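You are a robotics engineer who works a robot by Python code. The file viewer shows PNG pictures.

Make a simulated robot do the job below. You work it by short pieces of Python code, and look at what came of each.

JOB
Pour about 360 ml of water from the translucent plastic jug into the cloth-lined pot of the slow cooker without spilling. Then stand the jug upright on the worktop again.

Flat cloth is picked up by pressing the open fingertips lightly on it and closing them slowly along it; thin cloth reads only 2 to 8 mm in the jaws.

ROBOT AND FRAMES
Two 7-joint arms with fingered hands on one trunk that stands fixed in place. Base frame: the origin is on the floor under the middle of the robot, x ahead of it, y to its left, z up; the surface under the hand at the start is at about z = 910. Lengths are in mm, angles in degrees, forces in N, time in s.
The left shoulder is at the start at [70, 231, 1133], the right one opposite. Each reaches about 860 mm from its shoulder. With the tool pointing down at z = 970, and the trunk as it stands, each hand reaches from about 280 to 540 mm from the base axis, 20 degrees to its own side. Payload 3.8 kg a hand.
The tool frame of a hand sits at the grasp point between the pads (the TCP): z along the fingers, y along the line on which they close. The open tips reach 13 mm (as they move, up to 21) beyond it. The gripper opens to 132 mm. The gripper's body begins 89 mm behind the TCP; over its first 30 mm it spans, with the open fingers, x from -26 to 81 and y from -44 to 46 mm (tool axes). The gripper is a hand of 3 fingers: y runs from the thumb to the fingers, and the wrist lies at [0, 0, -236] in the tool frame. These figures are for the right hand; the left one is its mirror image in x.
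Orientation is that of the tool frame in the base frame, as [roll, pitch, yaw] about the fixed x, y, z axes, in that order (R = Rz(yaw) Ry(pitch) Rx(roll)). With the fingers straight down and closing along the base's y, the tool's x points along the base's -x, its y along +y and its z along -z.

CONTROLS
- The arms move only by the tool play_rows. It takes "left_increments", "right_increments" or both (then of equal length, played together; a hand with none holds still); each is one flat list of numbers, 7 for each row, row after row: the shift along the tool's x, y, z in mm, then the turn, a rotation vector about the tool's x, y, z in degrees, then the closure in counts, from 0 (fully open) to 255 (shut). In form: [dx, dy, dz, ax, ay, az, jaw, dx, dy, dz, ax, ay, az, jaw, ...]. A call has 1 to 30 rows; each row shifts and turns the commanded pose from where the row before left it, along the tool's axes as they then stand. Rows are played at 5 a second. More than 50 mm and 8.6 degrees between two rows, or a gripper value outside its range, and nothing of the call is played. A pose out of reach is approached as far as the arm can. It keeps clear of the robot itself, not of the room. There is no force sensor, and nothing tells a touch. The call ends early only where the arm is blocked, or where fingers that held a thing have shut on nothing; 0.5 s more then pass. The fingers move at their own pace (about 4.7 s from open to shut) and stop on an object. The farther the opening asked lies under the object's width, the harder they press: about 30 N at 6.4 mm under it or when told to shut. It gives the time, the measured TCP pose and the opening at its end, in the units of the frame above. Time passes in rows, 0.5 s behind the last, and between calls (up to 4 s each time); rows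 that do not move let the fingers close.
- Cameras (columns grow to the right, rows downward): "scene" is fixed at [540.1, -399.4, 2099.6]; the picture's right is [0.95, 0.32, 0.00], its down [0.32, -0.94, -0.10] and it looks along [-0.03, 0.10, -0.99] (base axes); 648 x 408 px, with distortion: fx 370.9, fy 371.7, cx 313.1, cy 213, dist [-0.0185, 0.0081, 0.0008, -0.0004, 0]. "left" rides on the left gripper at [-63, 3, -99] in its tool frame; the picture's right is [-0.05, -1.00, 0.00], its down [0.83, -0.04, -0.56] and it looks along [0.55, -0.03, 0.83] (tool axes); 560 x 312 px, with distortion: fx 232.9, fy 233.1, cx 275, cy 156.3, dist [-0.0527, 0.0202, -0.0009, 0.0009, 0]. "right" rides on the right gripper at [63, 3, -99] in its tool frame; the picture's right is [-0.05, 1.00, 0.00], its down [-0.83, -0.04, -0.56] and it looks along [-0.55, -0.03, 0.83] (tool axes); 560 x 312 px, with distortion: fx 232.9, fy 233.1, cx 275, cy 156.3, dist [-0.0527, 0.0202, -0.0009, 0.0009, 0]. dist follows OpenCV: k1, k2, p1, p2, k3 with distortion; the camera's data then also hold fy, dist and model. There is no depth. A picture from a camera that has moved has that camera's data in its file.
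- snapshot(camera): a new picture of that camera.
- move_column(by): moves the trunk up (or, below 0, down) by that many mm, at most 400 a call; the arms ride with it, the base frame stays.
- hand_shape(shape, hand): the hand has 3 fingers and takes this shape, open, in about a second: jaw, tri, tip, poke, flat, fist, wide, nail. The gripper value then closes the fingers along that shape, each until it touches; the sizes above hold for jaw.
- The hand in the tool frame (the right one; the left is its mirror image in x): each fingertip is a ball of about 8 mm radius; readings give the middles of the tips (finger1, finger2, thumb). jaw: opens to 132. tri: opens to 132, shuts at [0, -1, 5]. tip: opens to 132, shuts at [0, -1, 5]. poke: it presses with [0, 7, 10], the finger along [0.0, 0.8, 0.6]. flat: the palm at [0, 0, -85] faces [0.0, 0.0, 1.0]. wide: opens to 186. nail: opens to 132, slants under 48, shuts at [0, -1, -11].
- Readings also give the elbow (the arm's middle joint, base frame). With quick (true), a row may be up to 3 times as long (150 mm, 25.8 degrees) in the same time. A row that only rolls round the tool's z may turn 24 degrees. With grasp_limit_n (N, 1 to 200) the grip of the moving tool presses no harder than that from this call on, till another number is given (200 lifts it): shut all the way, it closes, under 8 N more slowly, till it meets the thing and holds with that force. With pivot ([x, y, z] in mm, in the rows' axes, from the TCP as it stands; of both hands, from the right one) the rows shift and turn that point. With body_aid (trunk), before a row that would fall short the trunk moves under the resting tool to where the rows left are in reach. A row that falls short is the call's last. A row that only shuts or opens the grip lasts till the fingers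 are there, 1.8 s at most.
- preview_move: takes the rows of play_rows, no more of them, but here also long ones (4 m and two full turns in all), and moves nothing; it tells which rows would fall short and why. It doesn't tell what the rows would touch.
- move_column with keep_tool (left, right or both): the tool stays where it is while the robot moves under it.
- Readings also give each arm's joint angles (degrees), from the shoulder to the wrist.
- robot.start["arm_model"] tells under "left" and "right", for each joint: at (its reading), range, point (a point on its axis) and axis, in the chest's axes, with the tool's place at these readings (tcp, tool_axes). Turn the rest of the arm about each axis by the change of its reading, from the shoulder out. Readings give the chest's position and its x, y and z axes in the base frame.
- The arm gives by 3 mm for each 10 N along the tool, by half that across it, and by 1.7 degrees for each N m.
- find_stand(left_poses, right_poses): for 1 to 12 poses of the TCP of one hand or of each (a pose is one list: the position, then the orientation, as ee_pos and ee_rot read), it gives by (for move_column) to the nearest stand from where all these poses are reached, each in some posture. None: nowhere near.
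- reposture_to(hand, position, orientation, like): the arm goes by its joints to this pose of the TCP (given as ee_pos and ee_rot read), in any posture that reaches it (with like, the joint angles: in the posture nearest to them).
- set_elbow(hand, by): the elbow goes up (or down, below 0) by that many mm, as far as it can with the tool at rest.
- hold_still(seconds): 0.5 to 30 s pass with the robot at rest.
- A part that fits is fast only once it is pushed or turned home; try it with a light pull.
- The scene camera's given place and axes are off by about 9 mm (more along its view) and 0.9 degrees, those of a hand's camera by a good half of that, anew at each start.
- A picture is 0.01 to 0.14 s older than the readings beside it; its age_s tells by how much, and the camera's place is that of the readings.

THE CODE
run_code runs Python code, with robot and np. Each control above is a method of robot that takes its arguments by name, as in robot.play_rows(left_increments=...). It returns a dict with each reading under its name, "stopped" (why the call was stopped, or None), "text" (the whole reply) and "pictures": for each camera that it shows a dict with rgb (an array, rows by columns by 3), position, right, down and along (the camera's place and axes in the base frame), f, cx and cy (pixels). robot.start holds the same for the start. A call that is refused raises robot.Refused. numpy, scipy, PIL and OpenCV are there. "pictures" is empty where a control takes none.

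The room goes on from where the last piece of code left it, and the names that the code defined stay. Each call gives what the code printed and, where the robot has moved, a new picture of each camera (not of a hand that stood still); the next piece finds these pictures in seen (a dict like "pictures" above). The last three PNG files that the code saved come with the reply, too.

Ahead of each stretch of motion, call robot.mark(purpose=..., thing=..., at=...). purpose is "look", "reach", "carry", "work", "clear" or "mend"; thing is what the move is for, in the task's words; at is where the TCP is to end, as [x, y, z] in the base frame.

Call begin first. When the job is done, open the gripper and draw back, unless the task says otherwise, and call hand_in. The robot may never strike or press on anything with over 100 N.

Request:
begin()

```text
The code runs in /workdir/runs/start0.
clock: 0.0
left_ee_pos: [303.8, -5.3, 1302.7]
left_ee_rot: [-180.0, 0.1, -179.9]
left_opening: 131.7
left_shape: jaw
left_fingertips: [[-11.7, 74.4, 5.5], [12.3, 72.8, 4.6], [-1.0, -75.9, 4.4]]
left_joint angles: [163.8, 42.6, -73.5, 76.0, -39.4, 115.2, -5.1]
left_elbow: [261.3, 251.9, 1389.4]
right_ee_pos: [305.4, -405.5, 1303.9]
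right_ee_rot: [-179.9, -0.1, -180.0]
right_opening: 131.8
right_shape: jaw
right_fingertips: [[12.6, 74.6, 5.0], [-11.6, 75.2, 4.6], [0.0, -74.6, 3.9]]
right_joint angles: [168.1, 14.6, 85.9, 84.0, 36.6, 115.2, 8.7]
right_elbow: [247.9, -151.6, 1390.0]
trunk travel left (down, up): [-407.0, 75.0]
chest position: [30.9, -1.0, 1108.6]
chest axes: [[0.921, 0.0002, -0.3896], [-0.0002, 1.0, 0.0], [0.3896, 0.0001, 0.921]]
at 0 s; pictures: scene, right, left
```

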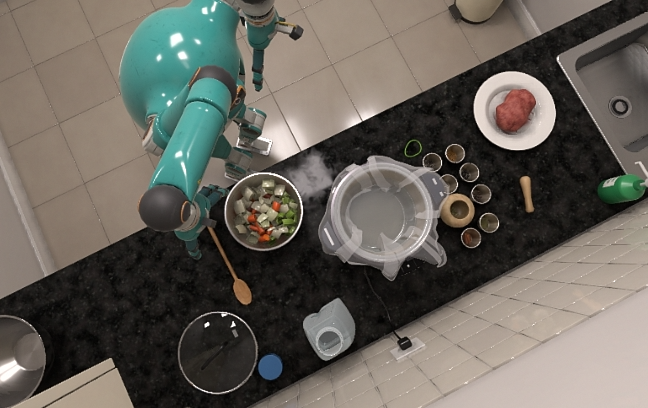

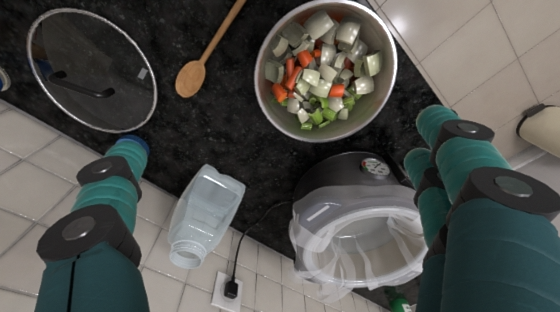

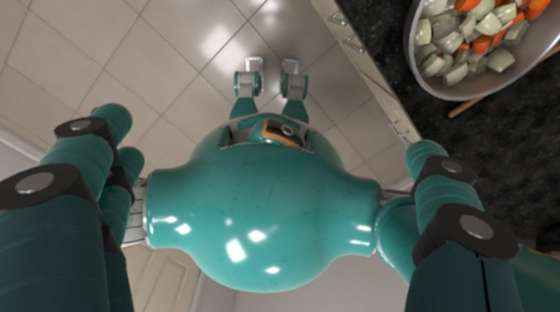

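```python
import numpy as np, cv2
from PIL import Image
s=robot.start
print(s.keys())
for k,v in s['pictures'].items():
    print(k,{a:(b if a!='rgb' else b.shape) for a,b in v.items()})
print(s['arm_model'])
P0=s['pictures']
def crop(p,box,k,name):
    im=Image.fromarray(p['rgb']).crop(box)
    im=im.resize((im.width*k,im.height*k),Image.LANCZOS); im.save(name)
crop(P0['scene'],(270,130,480,380),5,'a.png')
crop(P0['right'],(130,140,290,300),7,'b.png')
crop(P0['scene'],(290,285,370,375),12,'c.png')
```

```text
dict_keys(['stopped', 'text', 'clock', 'left_ee_pos', 'left_ee_rot', 'left_opening', 'left_shape', 'left_fingertips', 'left_joint angles', 'left_elbow', 'right_ee_pos', 'right_ee_rot', 'right_opening', 'right_shape', 'right_fingertips', 'right_joint angles', 'right_elbow', 'trunk travel left (down, up)', 'chest position', 'chest axes', 'pictures', 'arm_model'])
scene {'position': array([ 540.1, -399.4, 2099.6]), 'right': array([0.9471, 0.3209, 0.    ]), 'down': array([ 0.3192, -0.9419, -0.1042]), 'along': array([-0.0334,  0.0987, -0.9946]), 'f': 370.9, 'cx': 313.1, 'cy': 213.0, 'fy': 371.7, 'dist': array([-0.0185,  0.0081,  0.0008, -0.0004,  0.    ]), 'model': 'radial', 'age_s': 0.132, 'rgb': (408, 648, 3)}
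right {'position': array([ 241.4, -401.7, 1402.4]), 'right': array([ 5.240e-02,  9.987e-01, -8.000e-04]), 'down': array([ 0.8309, -0.0433,  0.5547]), 'along': array([ 0.5539, -0.0298, -0.8321]), 'f': 232.9, 'cx': 275.0, 'cy': 156.3, 'fy': 233.1, 'dist': array([-0.0527,  0.0202, -0.0009,  0.0009,  0.    ]), 'model': 'radial', 'age_s': 0.114, 'rgb': (312, 560, 3)}
left {'position': array([ 3.6490e+02, -2.0000e-01,  1.4019e+03]), 'right': array([ 5.130e-02, -9.986e-01, -1.000e-04]), 'down': array([-0.8318, -0.0428,  0.5534]), 'along': array([-0.5527, -0.0283, -0.8329]), 'f': 232.9, 'cx': 275.0, 'cy': 156.3, 'fy': 233.1, 'dist': array([-0.0527,  0.0202, -0.0009,  0.0009,  0.    ]), 'model': 'radial', 'age_s': 0.106, 'rgb': (312, 560, 3)}
{'left': {'at': [163.81, 42.63, -73.45, 76.01, -39.43, 115.16, -5.06], 'range': [[-66.0, 170.0], [-23.0, 147.0], [-147.0, 147.0], [2.0, 144.0], [-164.0, 164.0], [-115.0, 115.0], [-172.0, 172.0]], 'point': [[20.0, 173.9, 0.0], [25.7, 231.1, 38.2], [50.0, 246.0, 130.6], [102.2, 252.2, 352.1], [101.7, 177.7, 418.4], [82.8, -4.7, 504.0], [104.3, -4.7, 453.4]], 'axis': [[0.0, -0.9553, -0.2955], [-0.9604, -0.0824, 0.2663], [-0.2518, -0.1542, -0.9554], [0.9547, -0.2014, -0.2191], [0.0931, 0.9013, -0.4231], [0.9169, 0.088, 0.3892], [-0.3908, 0.0007, 0.9205]], 'slides': [False, False, False, False, False, False, False], 'tcp': [175.2, -4.9, 286.4], 'tool_axes': [[-0.9205, 0.0001, -0.3908], [0.0004, 1.0, -0.0006], [0.3908, -0.0007, -0.9205]]}, 'right': {'at': [168.06, 14.61, 85.88, 83.98, 36.61, 115.16, 8.73], 'range': [[-66.0, 170.0], [-23.0, 147.0], [-147.0, 147.0], [2.0, 144.0], [-164.0, 164.0], [-115.0, 115.0], [-172.0, 172.0]], 'point': [[20.0, -173.9, 0.0], [24.2, -231.0, 38.5], [44.2, -198.9, 127.6], [89.1, -151.7, 345.7], [91.6, -224.2, 414.1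], [83.7, -405.2, 504.1], [105.2, -405.2, 453.5]], 'axis': [[0.0, -0.9553, 0.2955], [0.9784, -0.0611, -0.1977], [0.2067, 0.3318, 0.9204], [0.9765, -0.1286, -0.1729], [-0.039, -0.8946, 0.4452], [0.9103, 0.152, 0.3851], [0.3896, 0.0, -0.921]], 'slides': [False, False, False, False, False, False, False], 'tcp': [175.8, -405.2, 286.5], 'tool_axes': [[-0.921, -0.0002, -0.3896], [-0.0002, 1.0, -0.0001], [0.3896, 0.0, -0.921]]}}
at 0 s; pictures: a.png, b.png, c.png
```

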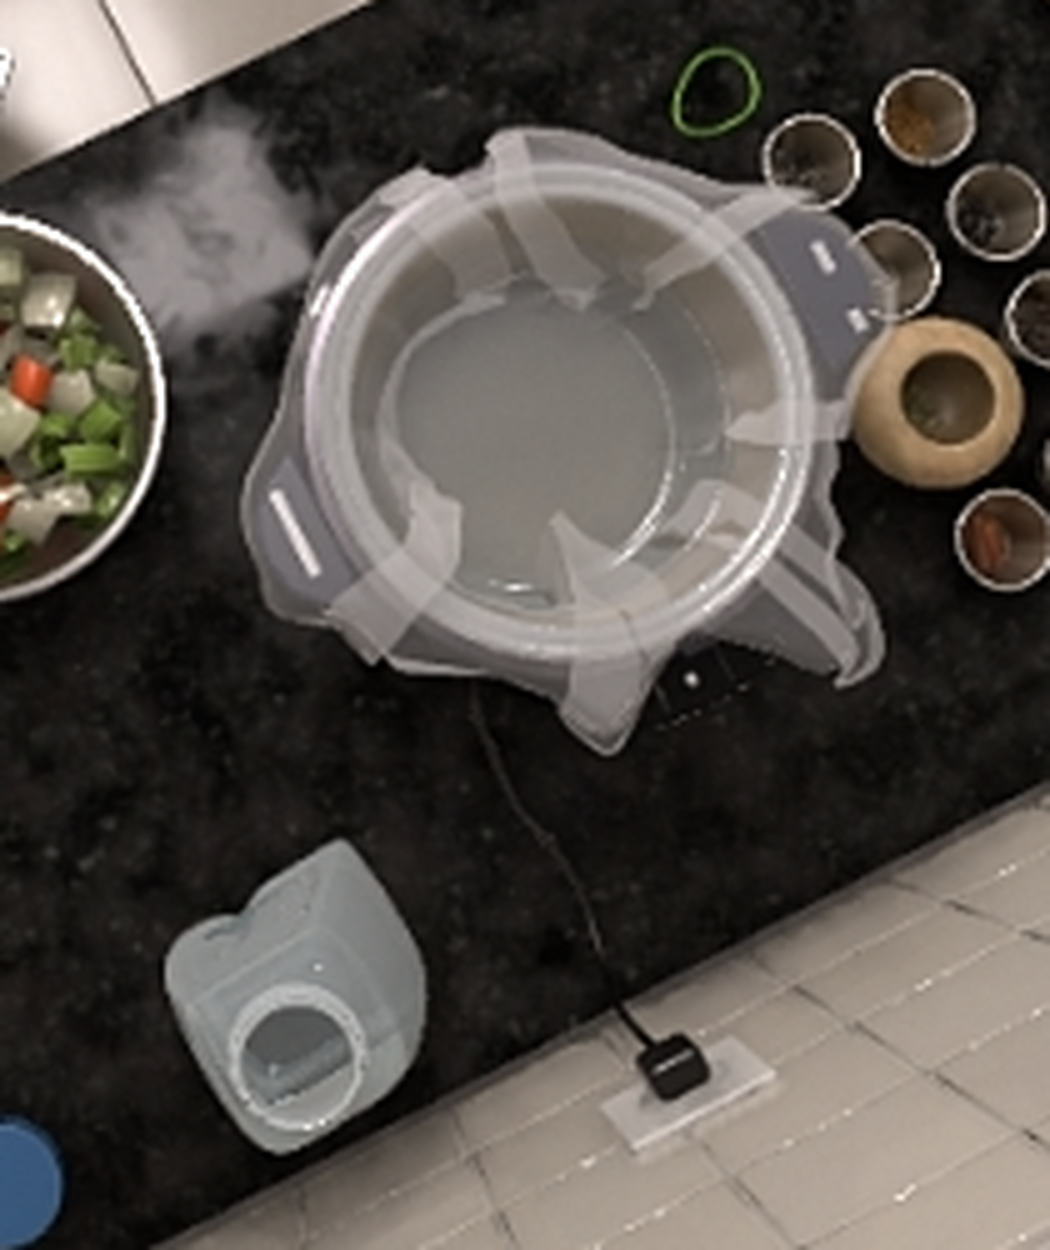

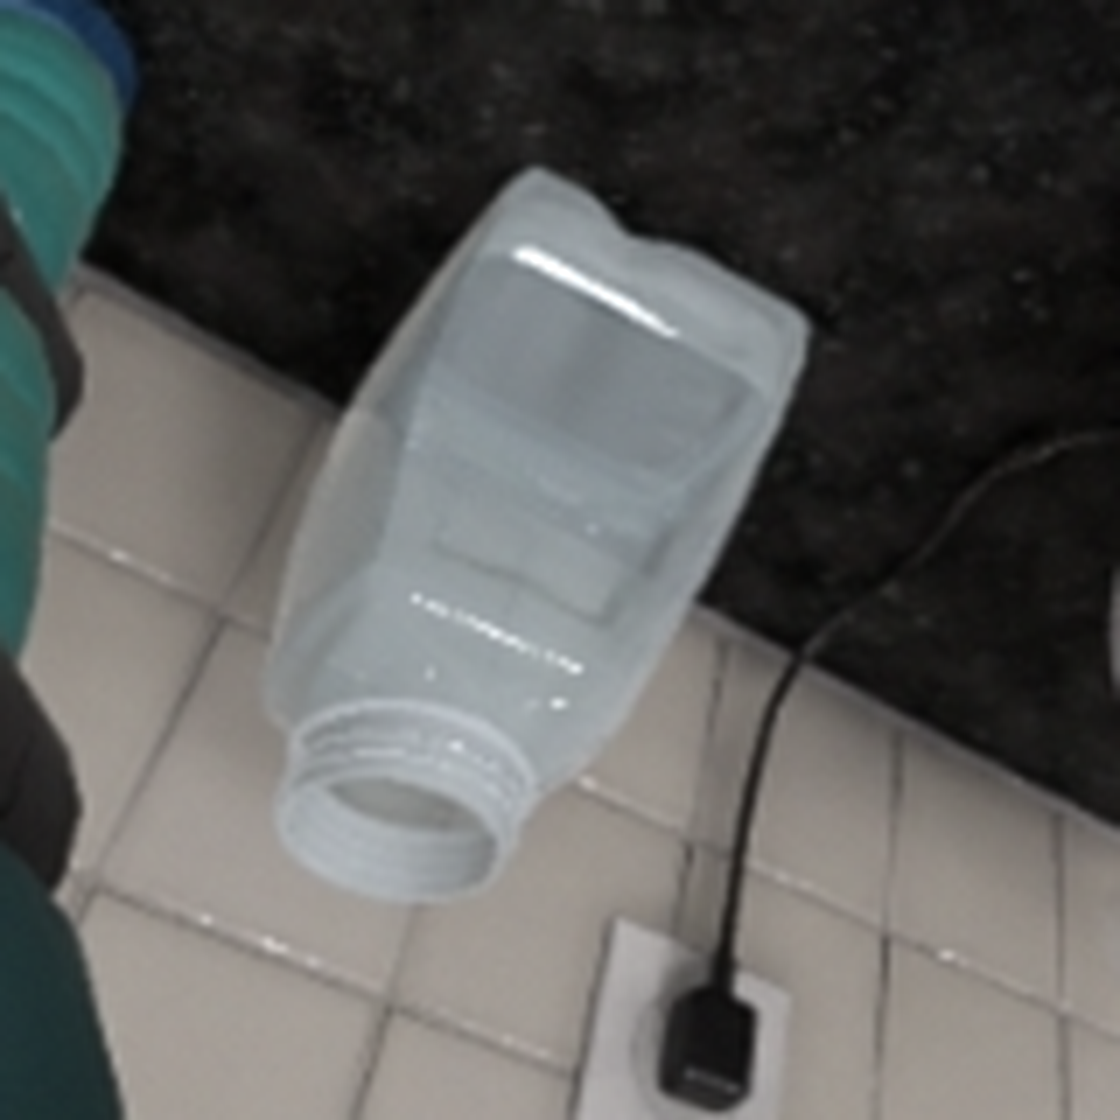

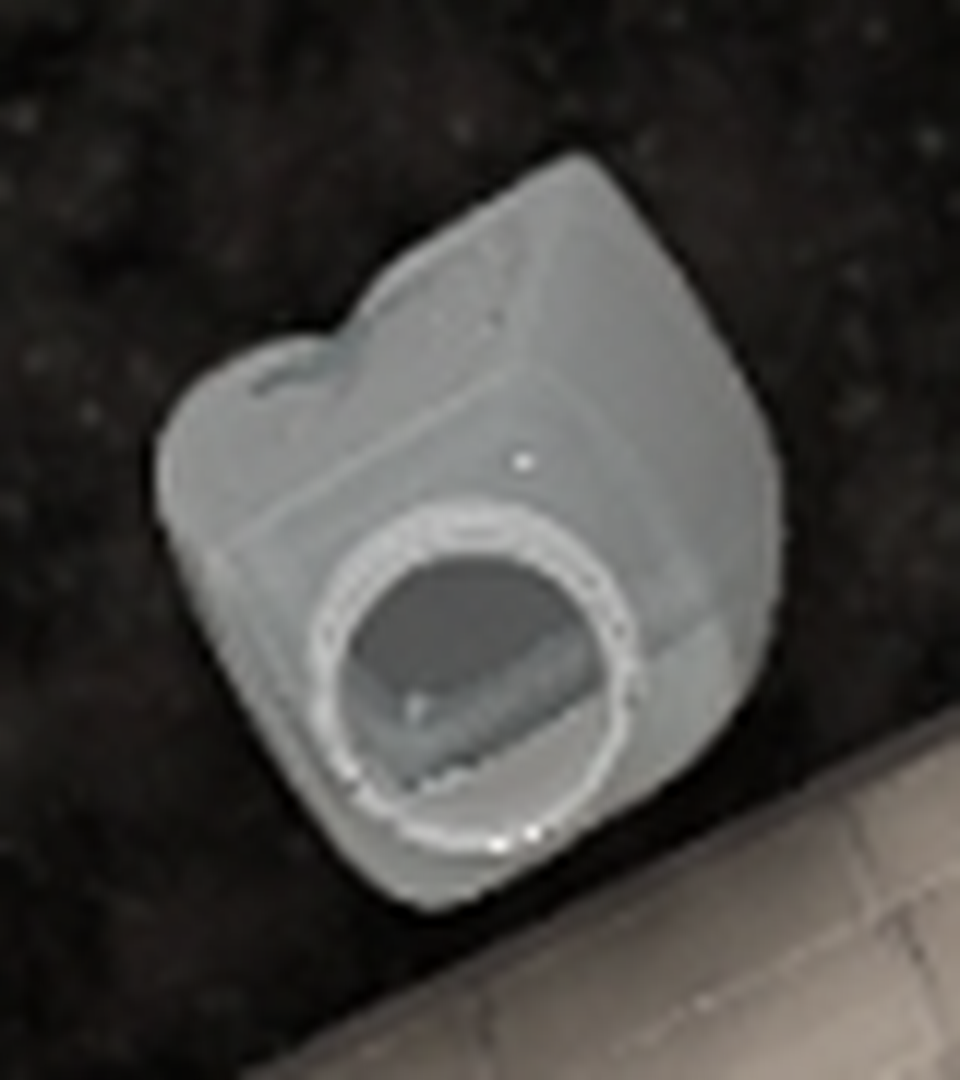

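```python
from scipy.spatial.transform import Rotation as Ro
from scipy.optimize import least_squares
np.set_printoptions(precision=2,suppress=True,linewidth=160)
def Kof(p): return np.array([[p['f'],0,p['cx']],[0,p.get('fy',p['f']),p['cy']],[0,0,1.]])
def Rof(p): return np.array([p['right'],p['down'],p['along']])
def ray(p,uv):
    n=cv2.undistortPoints(np.array(uv,float).reshape(-1,1,2),Kof(p),np.array(p['dist'])).reshape(-1,2)
    d=np.c_[n,np.ones(len(n))]@Rof(p)
    d/=np.linalg.norm(d,axis=1)[:,None]
    return d[0] if np.ndim(uv)==1 else d
def onz(p,uv,z):
    d=ray(p,uv); t=(z-p['position'][2])/d[...,2]
    return p['position']+d*np.asarray(t)[...,None]
def proj(p,X):
    X=np.atleast_2d(X).astype(float)
    c=(X-p['position'])@Rof(p).T
    x=c[:,0]/c[:,2]; y=c[:,1]/c[:,2]; r2=x*x+y*y
    k1,k2,p1,p2,k3=p['dist']
    g=1+k1*r2+k2*r2*r2
    xd=x*g+2*p1*x*y+p2*(r2+2*x*x); yd=y*g+p1*(r2+2*y*y)+2*p2*x*y
    return np.c_[p['f']*xd+p['cx'],p['fy']*yd+p['cy']]
def tri(obs):
    A=np.zeros((3,3));b=np.zeros(3)
    for p,uv in obs:
        d=ray(p,uv);M=np.eye(3)-np.outer(d,d);A+=M;b+=M@p['position']
    X=np.linalg.solve(A,b)
    return X,[np.linalg.norm(np.cross(X-p['position'],ray(p,uv))) for p,uv in obs]
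S=P0['scene'];Rr=P0['right']
print('mouth',tri([(S,(329.1,341.6)),(Rr,(185.2,258.1))]))
print('corner',tri([(S,(290+578/12-.5,285+152/12-.5)),(Rr,(130+808/7-.5,140+320/7-.5))]))
print('corner2',tri([(S,(290+160/12-.5,285+420/12-.5)),(Rr,(130+530/7-.5,140+168/7-.5))]))
print('spoon',tri([(S,(242,291)),(Rr,(190,79))]))
print('plug',tri([(S,(404,343)),(Rr,(230.5,289))]))
print('lid',tri([(S,(218,352)),(Rr,(90,74))]))
print('pot',tri([(S,(381.5,212)),(Rr,(368,246))]))
for uv in [(0,298),(300,152),(600,12),(260,403),(450,302),(640,205)]: print(uv,onz(S,uv,910))
print('veg',onz(S,(263,211),1000), 'cap',onz(S,(270,367),920))
crop(Rr,(270,130,470,312),6,'a.png')
crop(S,(0,0,648,408),2,'b.png')
crop(Rr,(0,0,560,312),3,'c.png')
```

```text
mouth (array([ 649.94, -600.03, 1137.8 ]), [np.float64(1.239264591654105), np.float64(1.2392645916543343)])
corner (array([ 658.74, -507.75,  912.75]), [np.float64(0.5321304532700178), np.float64(0.5321304532698217)])
corner2 (array([ 578.23, -604.27,  914.7 ]), [np.float64(3.7754342908811793), np.float64(3.775434290881036)])
spoon (array([ 366.13, -588.32,  907.03]), [np.float64(0.4956237226755508), np.float64(0.4956237226756915)])
plug (array([ 840.47, -547.08, 1104.51]), [np.float64(0.40703775214956667), np.float64(0.4070377521494134)])
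lid (array([ 349.77, -796.16,  902.81]), [np.float64(10.261979590499818), np.float64(10.261979590499768)])
pot (array([ 679.38, -233.36, 1103.27]), [np.float64(5.408567280663033), np.float64(5.4085672806630205)])
(0, 298) [-354.52 -856.09  910.  ]
(300, 152) [ 394.92 -104.8   910.  ]
(600, 12) [1216.81  699.46  910.  ]
(260, 403) [ 533.64 -887.93  910.  ]
(450, 302) [ 999.79 -409.38  910.  ]
(640, 205) [1503.05   86.95  910.  ]
veg [ 359.7  -332.55 1000.  ] cap [ 527.45 -774.12  920.  ]
at 0 s; pictures: a.png, b.png, c.png
```

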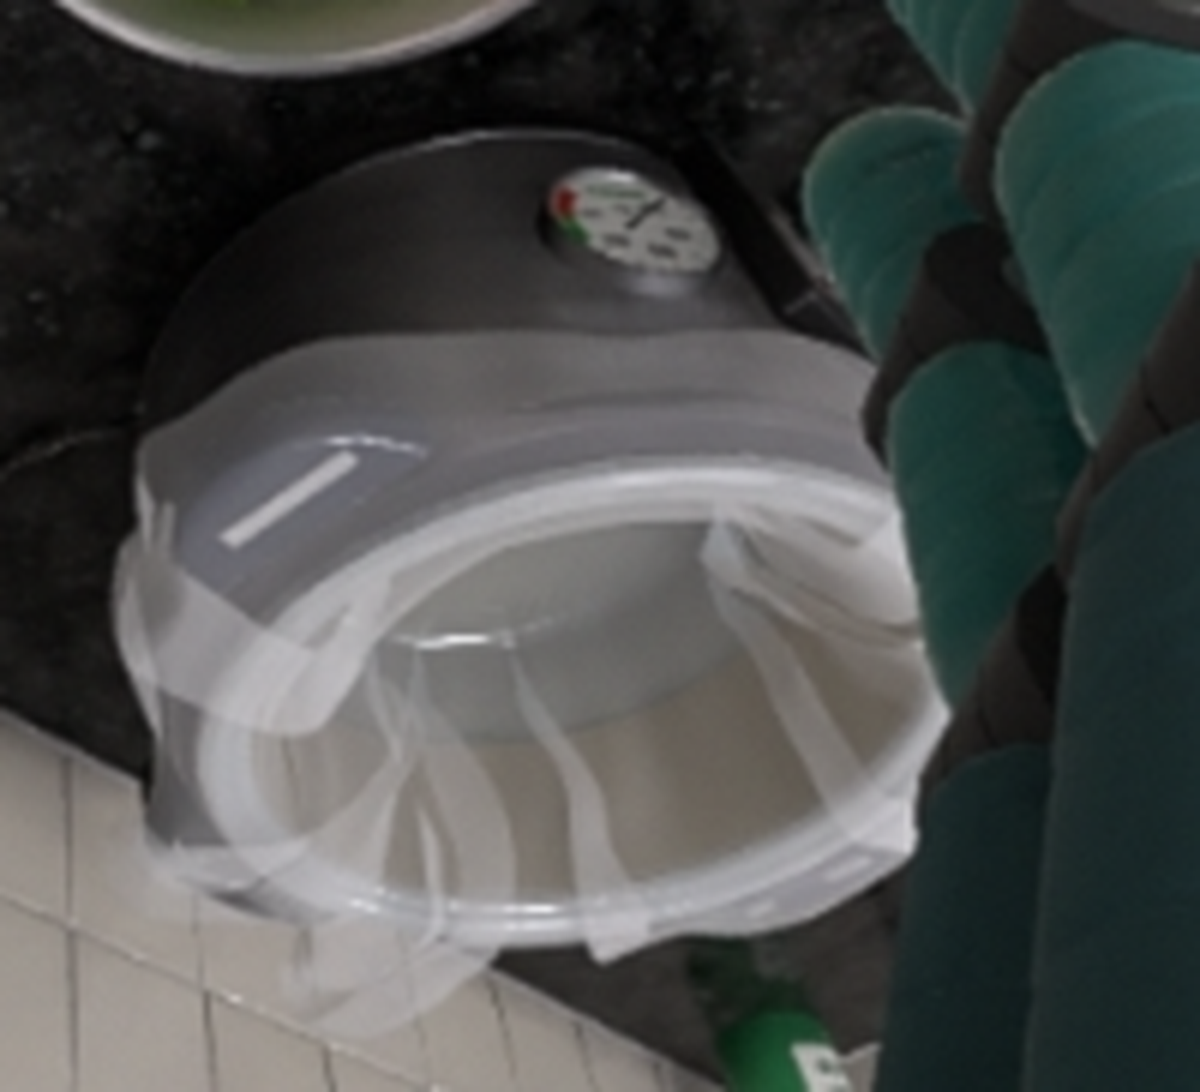

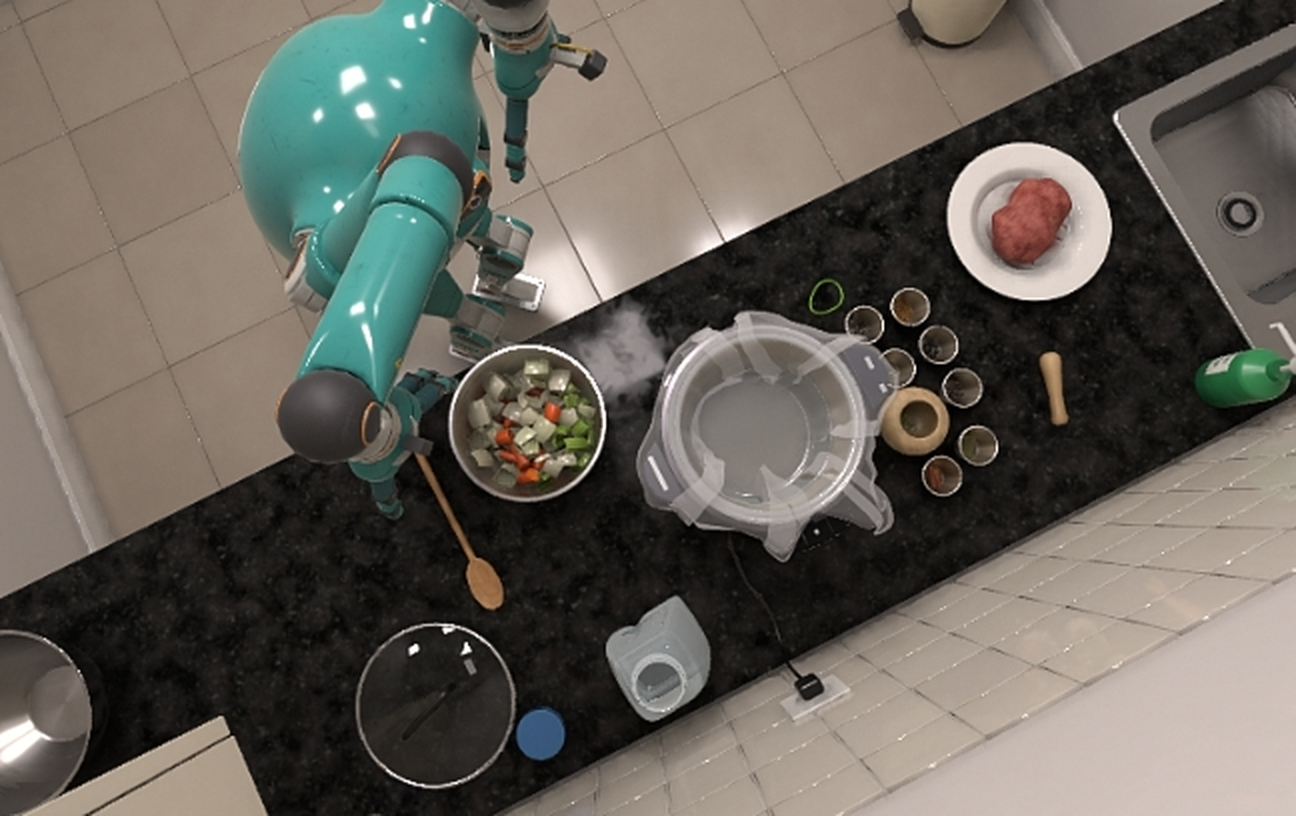

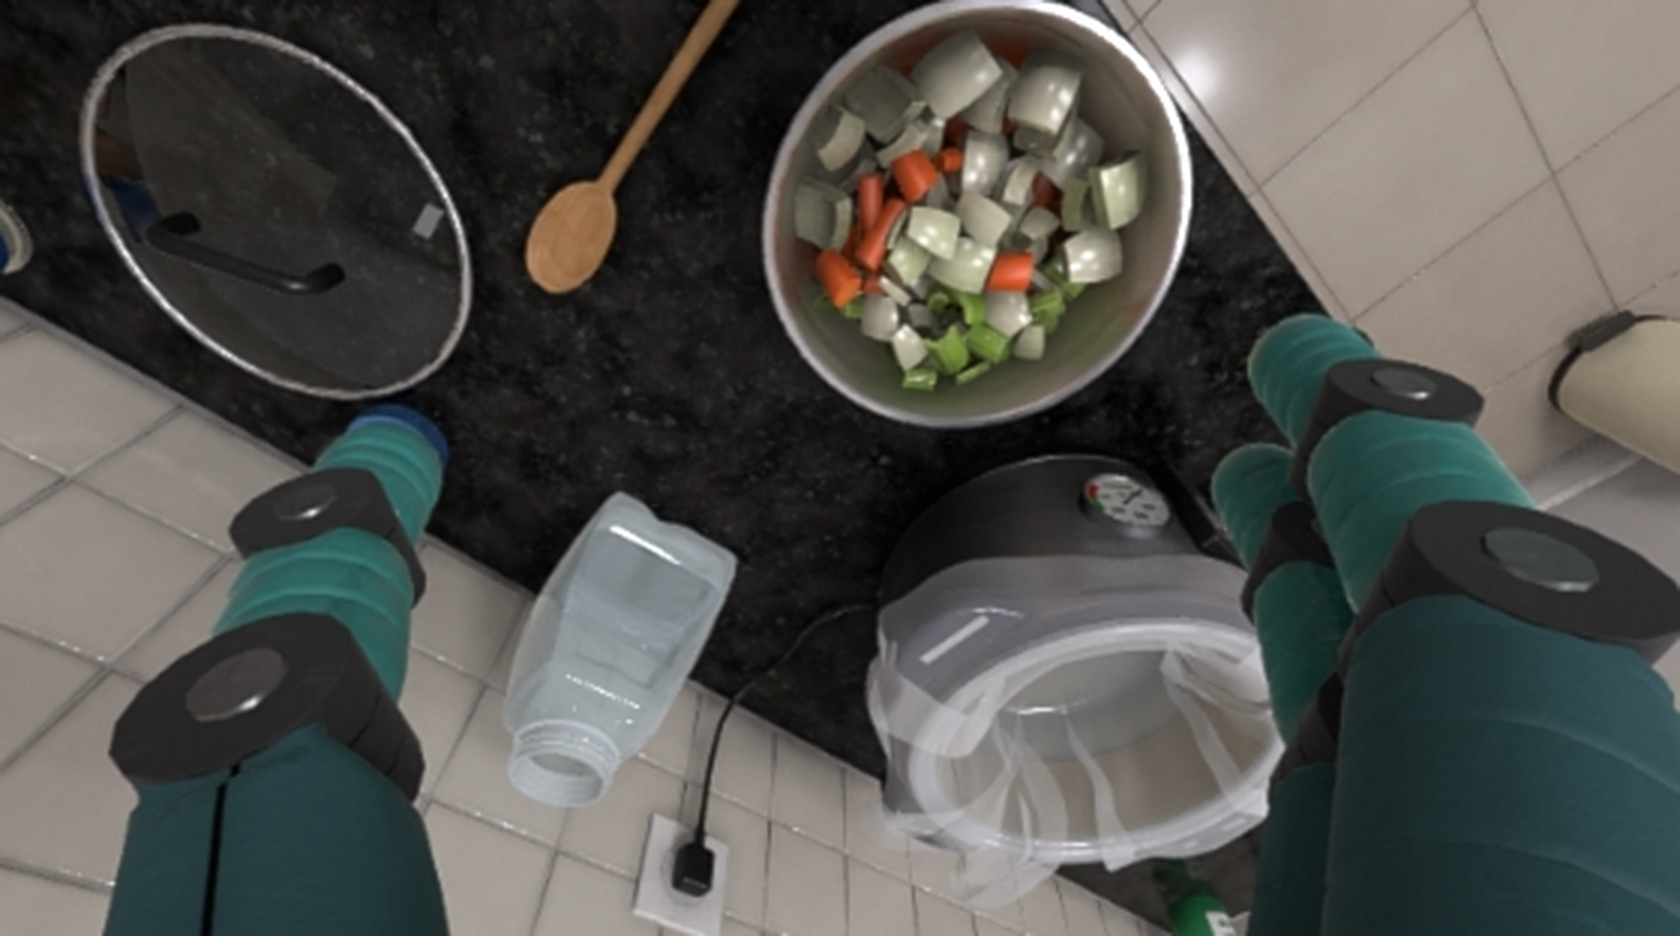

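```python
def avg(cam,n=8):
    ps=[robot.snapshot(camera=cam)['pictures'][cam] for i in range(n)]
    p=dict(ps[-1]); p['f32']=np.mean([q['rgb'].astype(np.float32) for q in ps],0); p['rgb']=p['f32'].round().astype(np.uint8)
    return p
def crop2(p,box,k,name=None,lo=0,hi=255,grid=True,sharp=0):
    a=p.get('f32',p['rgb'].astype(np.float32))[box[1]:box[3],box[0]:box[2]]
    a=cv2.resize(a,None,fx=k,fy=k,interpolation=cv2.INTER_CUBIC)
    if sharp: a=a+sharp*(a-cv2.GaussianBlur(a,(0,0),k*2.0))
    a=np.clip((a-lo)/(hi-lo)*255,0,255).astype(np.uint8).copy()
    if grid:
        st=10 if k>=5 else 20 if k>=3 else 50
        for u in range((box[0]//st+1)*st,box[2],st):
            x=int((u-box[0]+.5)*k); cv2.line(a,(x,0),(x,8),(255,255,0),1); cv2.putText(a,str(u),(x-12,20),0,0.4,(255,255,0),1)
        for v in range((box[1]//st+1)*st,box[3],st):
            y=int((v-box[1]+.5)*k); cv2.line(a,(0,y),(8,y),(255,255,0),1); cv2.putText(a,str(v),(10,y+4),0,0.4,(255,255,0),1)
    if name: Image.fromarray(a).save(name)
    return a
S0=avg('scene',10);R0=avg('right',10)
crop2(S0,(295,290,365,370),14,'a.png',60,200,sharp=1)
crop2(R0,(155,155,260,280),9,'b.png',80,200,sharp=1)
crop2(S0,(310,145,455,290),7,'c.png',60,220,sharp=.7)
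```

```text
at 0 s; pictures: a.png, b.png, c.png
```

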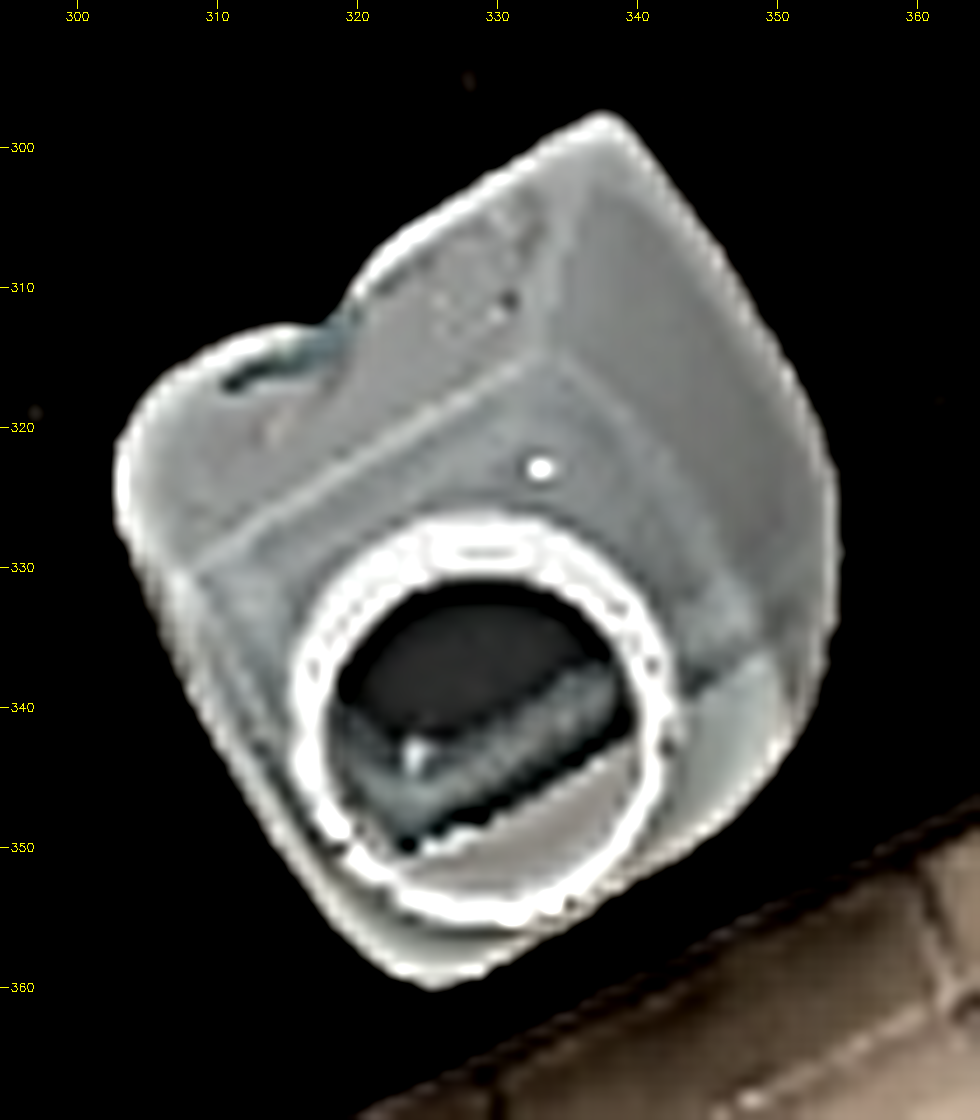

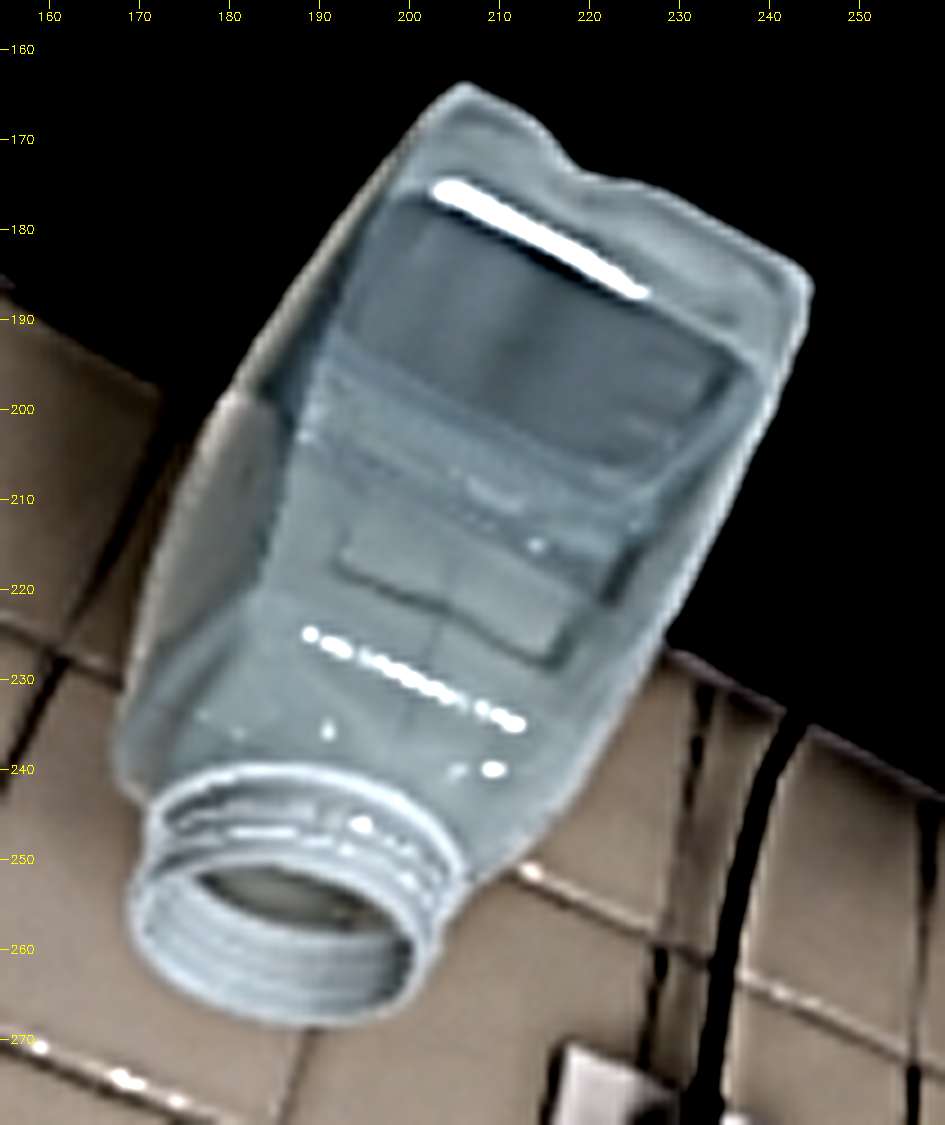

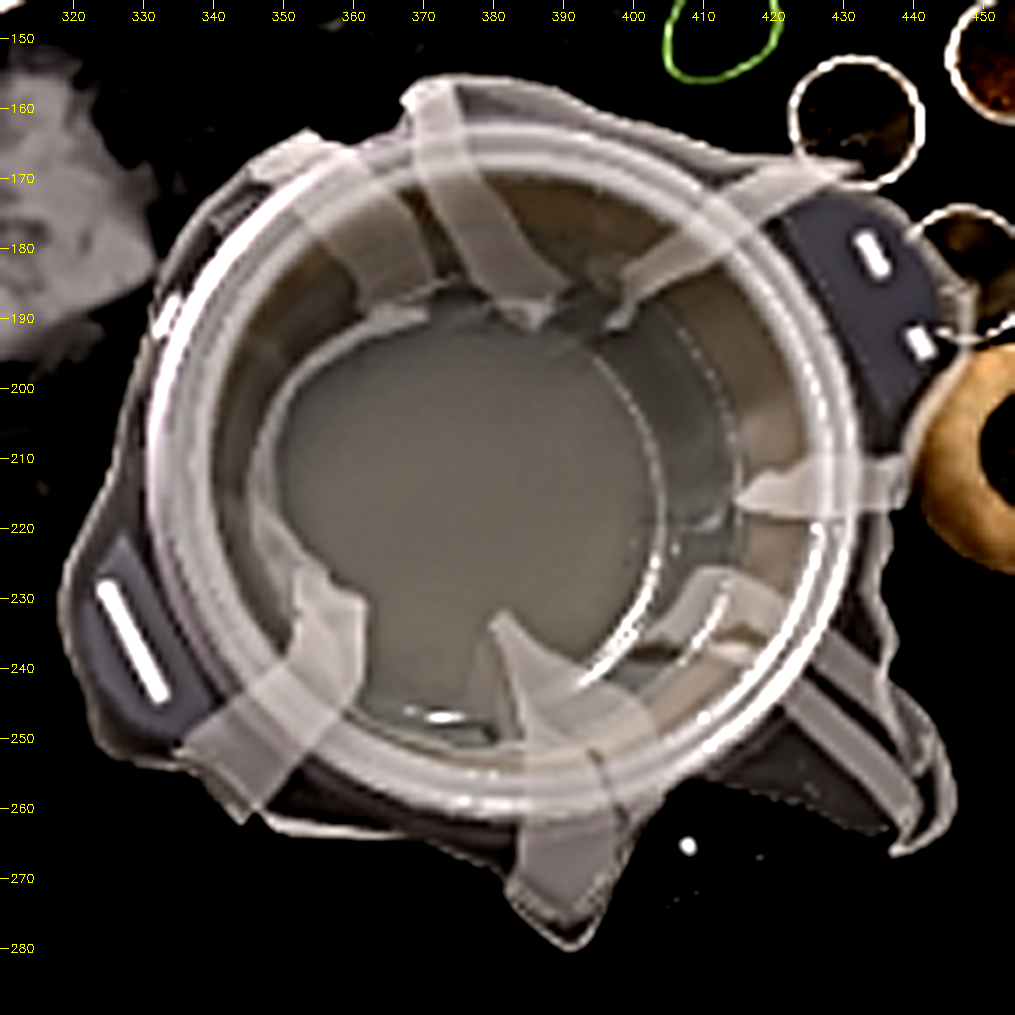

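```python
def c2p(pts,box,k): return np.array(pts,float)/k+np.array(box[:2])-.5
silS=c2p([(603,110),(630,128),(700,225),(760,320),(815,420),(838,490),(840,570),(828,660),(800,735),(750,800),(690,850),(600,905),(520,955),(470,980),(430,990),(390,975),(330,925),(260,830),(200,720),(160,620),(120,530),(113,470),(125,425),(170,370),(240,332),(290,322),(325,322),(350,295),(385,248),(470,190),(560,132)],(295,290),14)
silR=c2p([(465,82),(520,110),(555,138),(585,172),(650,182),(720,215),(800,260),(814,290),(805,345),(770,430),(720,530),(665,635),(620,715),(570,800),(520,850),(470,890),(445,935),(425,985),(385,1018),(320,1027),(240,1015),(170,985),(135,945),(130,900),(143,860),(148,810),(120,785),(113,740),(125,680),(140,600),(170,520),(215,420),(260,345),(330,240),(400,150),(440,100)],(155,155),9)
def mask(sil,X,p):
    uv=proj(p,X); 
    m=np.zeros((p['rgb'].shape[0]*8,p['rgb'].shape[1]*8),np.uint8); cv2.fillPoly(m,[np.round(sil*8).astype(np.int32)],1)
    u=np.clip(np.round(uv*8).astype(int),0,[m.shape[1]-1,m.shape[0]-1])
    return m[u[:,1],u[:,0]]
xs,ys=np.meshgrid(np.arange(540,780,1.),np.arange(-480,-720,-1.))
tiles=[]
for z in [912,925,940,960,980,1000,1020,1040,1060,1080,1100,1120]:
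    X=np.c_[xs.ravel(),ys.ravel(),np.full(xs.size,z)]
    a=mask(silS,X,S0).reshape(xs.shape);b=mask(silR,X,R0).reshape(xs.shape)
    t=np.dstack([a*200,b*200,a*0]).astype(np.uint8).copy(); cv2.putText(t,str(z),(5,15),0,.5,(255,255,255)); cv2.circle(t,(110,120),2,(0,0,255),-1); t[0]=255;t[:,0]=255
    tiles.append(t)
Image.fromarray(np.vstack([np.hstack(tiles[i:i+4]) for i in (0,4,8)])).resize((1440,1080)).save('a.png')
def fitcircle(obs,x0):
    def f(x):
        return np.concatenate([np.linalg.norm(onz(p,uv,x[2])[:,:2]-x[:2],axis=1)-x[3] for p,uv in obs])
    r=least_squares(f,x0); return r.x,r.fun
potS=c2p([(147,470),(200,275),(330,160),(500,124),(690,175),(815,310),(860,480),(815,650),(690,770),(500,820),(320,770),(190,635)],(310,145),7)
potR=c2p([(200,750),(260,640),(420,525),(600,470),(750,458),(880,490),(900,800),(760,895),(560,945),(400,925),(260,860)],(270,130),6)
print(fitcircle([(S0,potS),(R0,potR)],[680,-233,1100,130.]))
mS=c2p([(295,740),(330,850),(420,915),(500,927),(590,895),(660,810),(675,730)],(295,290),14)
mR=c2p([(130,910),(170,985),(240,1015),(320,1027),(385,1016),(428,970),(400,910),(320,860),(230,848),(160,865)],(155,155),9)
print(fitcircle([(S0,mS),(R0,mR)],[650,-600,1138,35.]))
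print(onz(S0,silS,912)[:,:2].round().tolist())
print(onz(R0,silR[:9],912)[:,:2].round().tolist())
vS=np.array([(224,211),(264,172),(303.5,211),(264,250.5)]); vR=c2p([(763,240),(830,70),(1000,-2),(1192,190),(1130,345),(950,428),(810,365)],(0,0),3)
print('veg',fitcircle([(S0,vS),(R0,vR)],[360,-330,1000,115.]))
```

```text
(array([ 676.65, -236.46, 1121.15,  133.84]), array([ 1.64,  0.82, -1.85, -4.5 , -1.73, -0.58,  1.84,  3.11,  1.6 ,  1.98,  3.23,  3.05, -2.58, -4.62, -1.82,  0.52,  3.51,  2.65, -3.8 ,  3.66,  5.81,
       -5.1 , -6.83]))
(array([ 650.51, -600.13, 1139.7 ,   33.39]), array([ 0.45,  0.24, -0.76, -0.63, -0.29,  0.58,  1.08, -1.02,  0.47, -0.17,  0.29,  0.28, -0.86, -1.64,  0.68,  0.84,  0.48]))
[[659.0, -509.0], [666.0, -511.0], [687.0, -526.0], [706.0, -542.0], [725.0, -558.0], [735.0, -571.0], [740.0, -588.0], [744.0, -607.0], [743.0, -624.0], [737.0, -641.0], [728.0, -656.0], [713.0, -673.0], [699.0, -689.0], [690.0, -698.0], [683.0, -703.0], [673.0, -702.0], [657.0, -697.0], [636.0, -682.0], [616.0, -664.0], [600.0, -646.0], [586.0, -631.0], [580.0, -619.0], [579.0, -609.0], [585.0, -594.0], [597.0, -581.0], [607.0, -576.0], [614.0, -573.0], [618.0, -566.0], [622.0, -553.0], [636.0, -535.0], [651.0, -517.0]]
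[[581.0, -599.0], [592.0, -585.0], [603.0, -577.0], [616.0, -570.0], [620.0, -552.0], [634.0, -533.0], [653.0, -511.0], [665.0, -508.0], [687.0, -514.0]]
veg (array([ 359.88, -326.84, 1003.79,  118.93]), array([-1.21, -6.96,  0.13,  3.46, -1.62,  1.  ,  1.69,  4.75,  2.12, -1.21, -2.15]))
at 0 s; pictures: a.png
```

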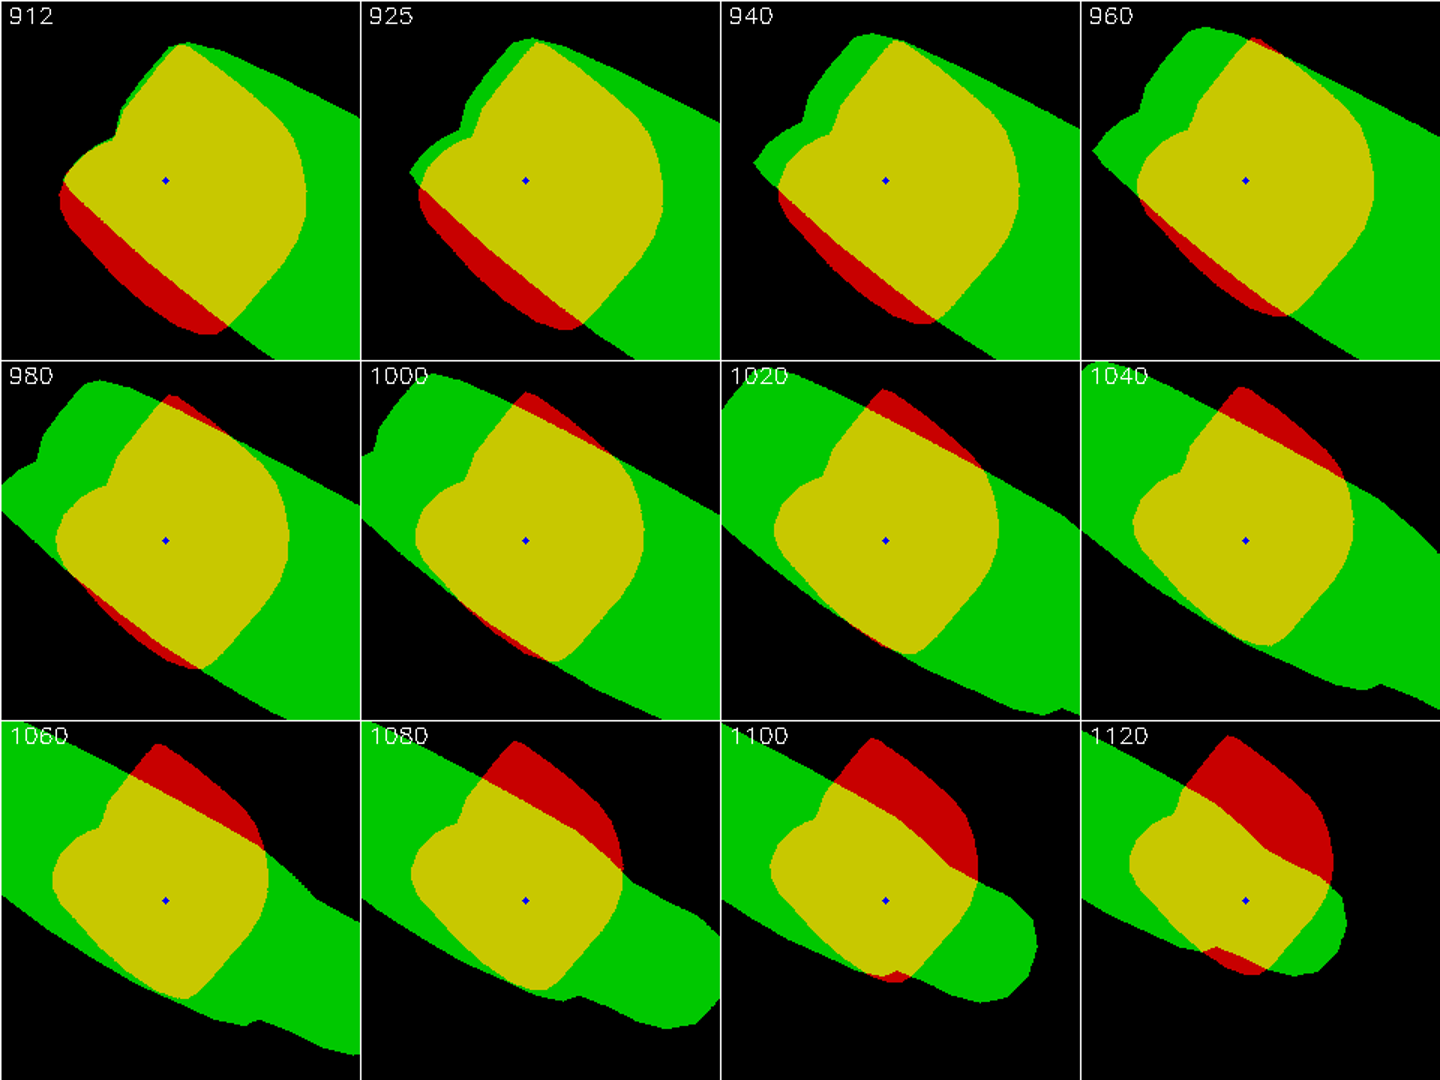

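```python
def Rt(rot): return Ro.from_euler('xyz',rot,degrees=True).as_matrix()
p0=np.array(s['right_ee_pos']);Rs=Rt(s['right_ee_rot'])
for nm,uv,x in [('th2',(78,229),11),('th3',(102,167),10),('thtip',(128,157),0),('f2',(513,186),23),('f3',(467,127),22),('ftip',(440,122),12)]:
    d=Rs.T@ray(R0,uv);c=Rs.T@(R0['position']-p0); print(nm,c+d*(x-c[0])/d[0])
AM=s['arm_model']['right']
chest=[np.array(s['chest position']),np.array(s['chest axes']).T]
def fk(q,AM=AM):
    R=np.eye(3);t=np.zeros(3);pts=[]
    for i in range(7):
        a=np.array(AM['axis'][i]);a=a/np.linalg.norm(a);p=np.array(AM['point'][i])
        pts.append(R@p+t)
        Ri=Ro.from_rotvec(a*np.radians(q[i]-AM['at'][i])).as_matrix()
        t=R@(p-Ri@p)+t;R=R@Ri
    P=R@np.array(AM['tcp'])+t; T=R@np.array(AM['tool_axes']).T
    return chest[0]+chest[1]@P,chest[1]@T,np.array(pts)@chest[1].T+chest[0]
q0=np.array(AM['at']);print(fk(q0))
lo,hi=np.array(AM['range']).T
def ik(P,T,qi):
    def f(q):
        p,R,_=fk(q); return np.r_[p-P,300*Ro.from_matrix(R.T@T).as_rotvec(),0.02*(q-qi)]
    r=least_squares(f,np.clip(qi,lo+.01,hi-.01),bounds=(lo,hi)); return r.x,np.linalg.norm(r.fun[:6])
def Rg(yaw,pitch):
    y,p=np.radians([yaw,pitch]); z=np.array([np.cos(y)*np.cos(p),np.sin(y)*np.cos(p),-np.sin(p)]); yy=np.array([-np.sin(y),np.cos(y),0]); return np.c_[np.cross(yy,z),yy,z]
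from scipy.spatial.transform import Slerp
def seg(A,B,n):
    sl=Slerp([0,1],Ro.from_matrix([A[1],B[1]])); return [(A[0]+(B[0]-A[0])*t,sl(t).as_matrix()) for t in np.linspace(0,1,n+1)[1:]]
def tilt(yaw,a): return Ro.from_rotvec(-np.radians(a)*np.array([np.cos(np.radians(yaw)),np.sin(np.radians(yaw)),0])).as_matrix()
W=[(p0,Rs),(np.array([470,-430,1150.]),Rg(-30,45)),(np.array([560,-508,1045.]),Rg(-41,22)),(np.array([655,-590,1000.]),Rg(-41,20)),(np.array([650,-500,1200.]),Rg(-25,20)),(np.array([650,-390,1210.]),tilt(-15,60)@Rg(-15,20)),(np.array([640,-390,1220.]),tilt(-15,95)@Rg(-15,20))]
q=q0.copy()
for A,B in zip(W,W[1:]):
    for P,T in seg(A,B,6): q,e=ik(P,T,q)
    print(P,q,round(e,1),'elbow',fk(q)[2][3],'wrist',fk(q)[2][5])
```

```text
th2 [ 11.   -59.05 -53.8 ]
th3 [ 10.   -73.7  -19.76]
thtip [  0.   -78.57   3.16]
f2 [ 23.    61.85 -55.19]
f3 [ 22.    73.92 -21.28]
ftip [12.   81.58  3.27]
(array([ 304.51, -406.14, 1303.97]), array([[-1., -0.,  0.],
       [-0.,  1., -0.],
       [ 0., -0., -1.]]), array([[  49.35, -174.9 , 1100.81],
       [  68.23, -231.99, 1134.63],
       [ 121.36, -199.88, 1208.9 ],
       [ 247.68, -152.65, 1392.28],
       [ 276.64, -225.14, 1454.3 ],
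       [ 304.47, -406.13, 1540.27],
       [ 304.55, -406.13, 1485.29]]))
[ 470. -430. 1150.] [147.16  -7.66  92.25 126.23  95.95  76.39  26.19] 0.0 elbow [ 309.4   -53.42 1260.01] wrist [ 325.26 -346.47 1317.06]
[ 560. -508. 1045.] [119.81 -11.55 102.62 124.19 147.7   53.22  24.43] 0.0 elbow [ 354.85  -68.99 1108.74] wrist [ 394.63 -364.28 1133.48]
[ 655. -590. 1000.] [110.04   4.   103.93  95.35 153.76  40.9   27.26] 0.0 elbow [ 389.87 -161.74 1077.48] wrist [ 487.39 -444.34 1080.78]
[ 650. -500. 1200.] [132.18   3.88  94.04 101.31 132.91  63.11  26.45] 0.0 elbow [ 370.34 -127.15 1207.44] wrist [ 448.74 -406.18 1280.78]
[ 650. -390. 1210.] [116.72 -18.39  74.11 111.21 131.68  53.42 -10.64] 0.0 elbow [ 333.54  -38.82 1095.99] wrist [ 453.62 -264.95 1250.37]
[ 640. -390. 1220.] [101.84 -19.22  60.79 115.21 140.42  47.52 -38.6 ] 0.0 elbow [ 328.5   -52.79 1026.64] wrist [ 446.35 -254.79 1212.9 ]
at 0 s; pictures: none, as the robot has not moved
```

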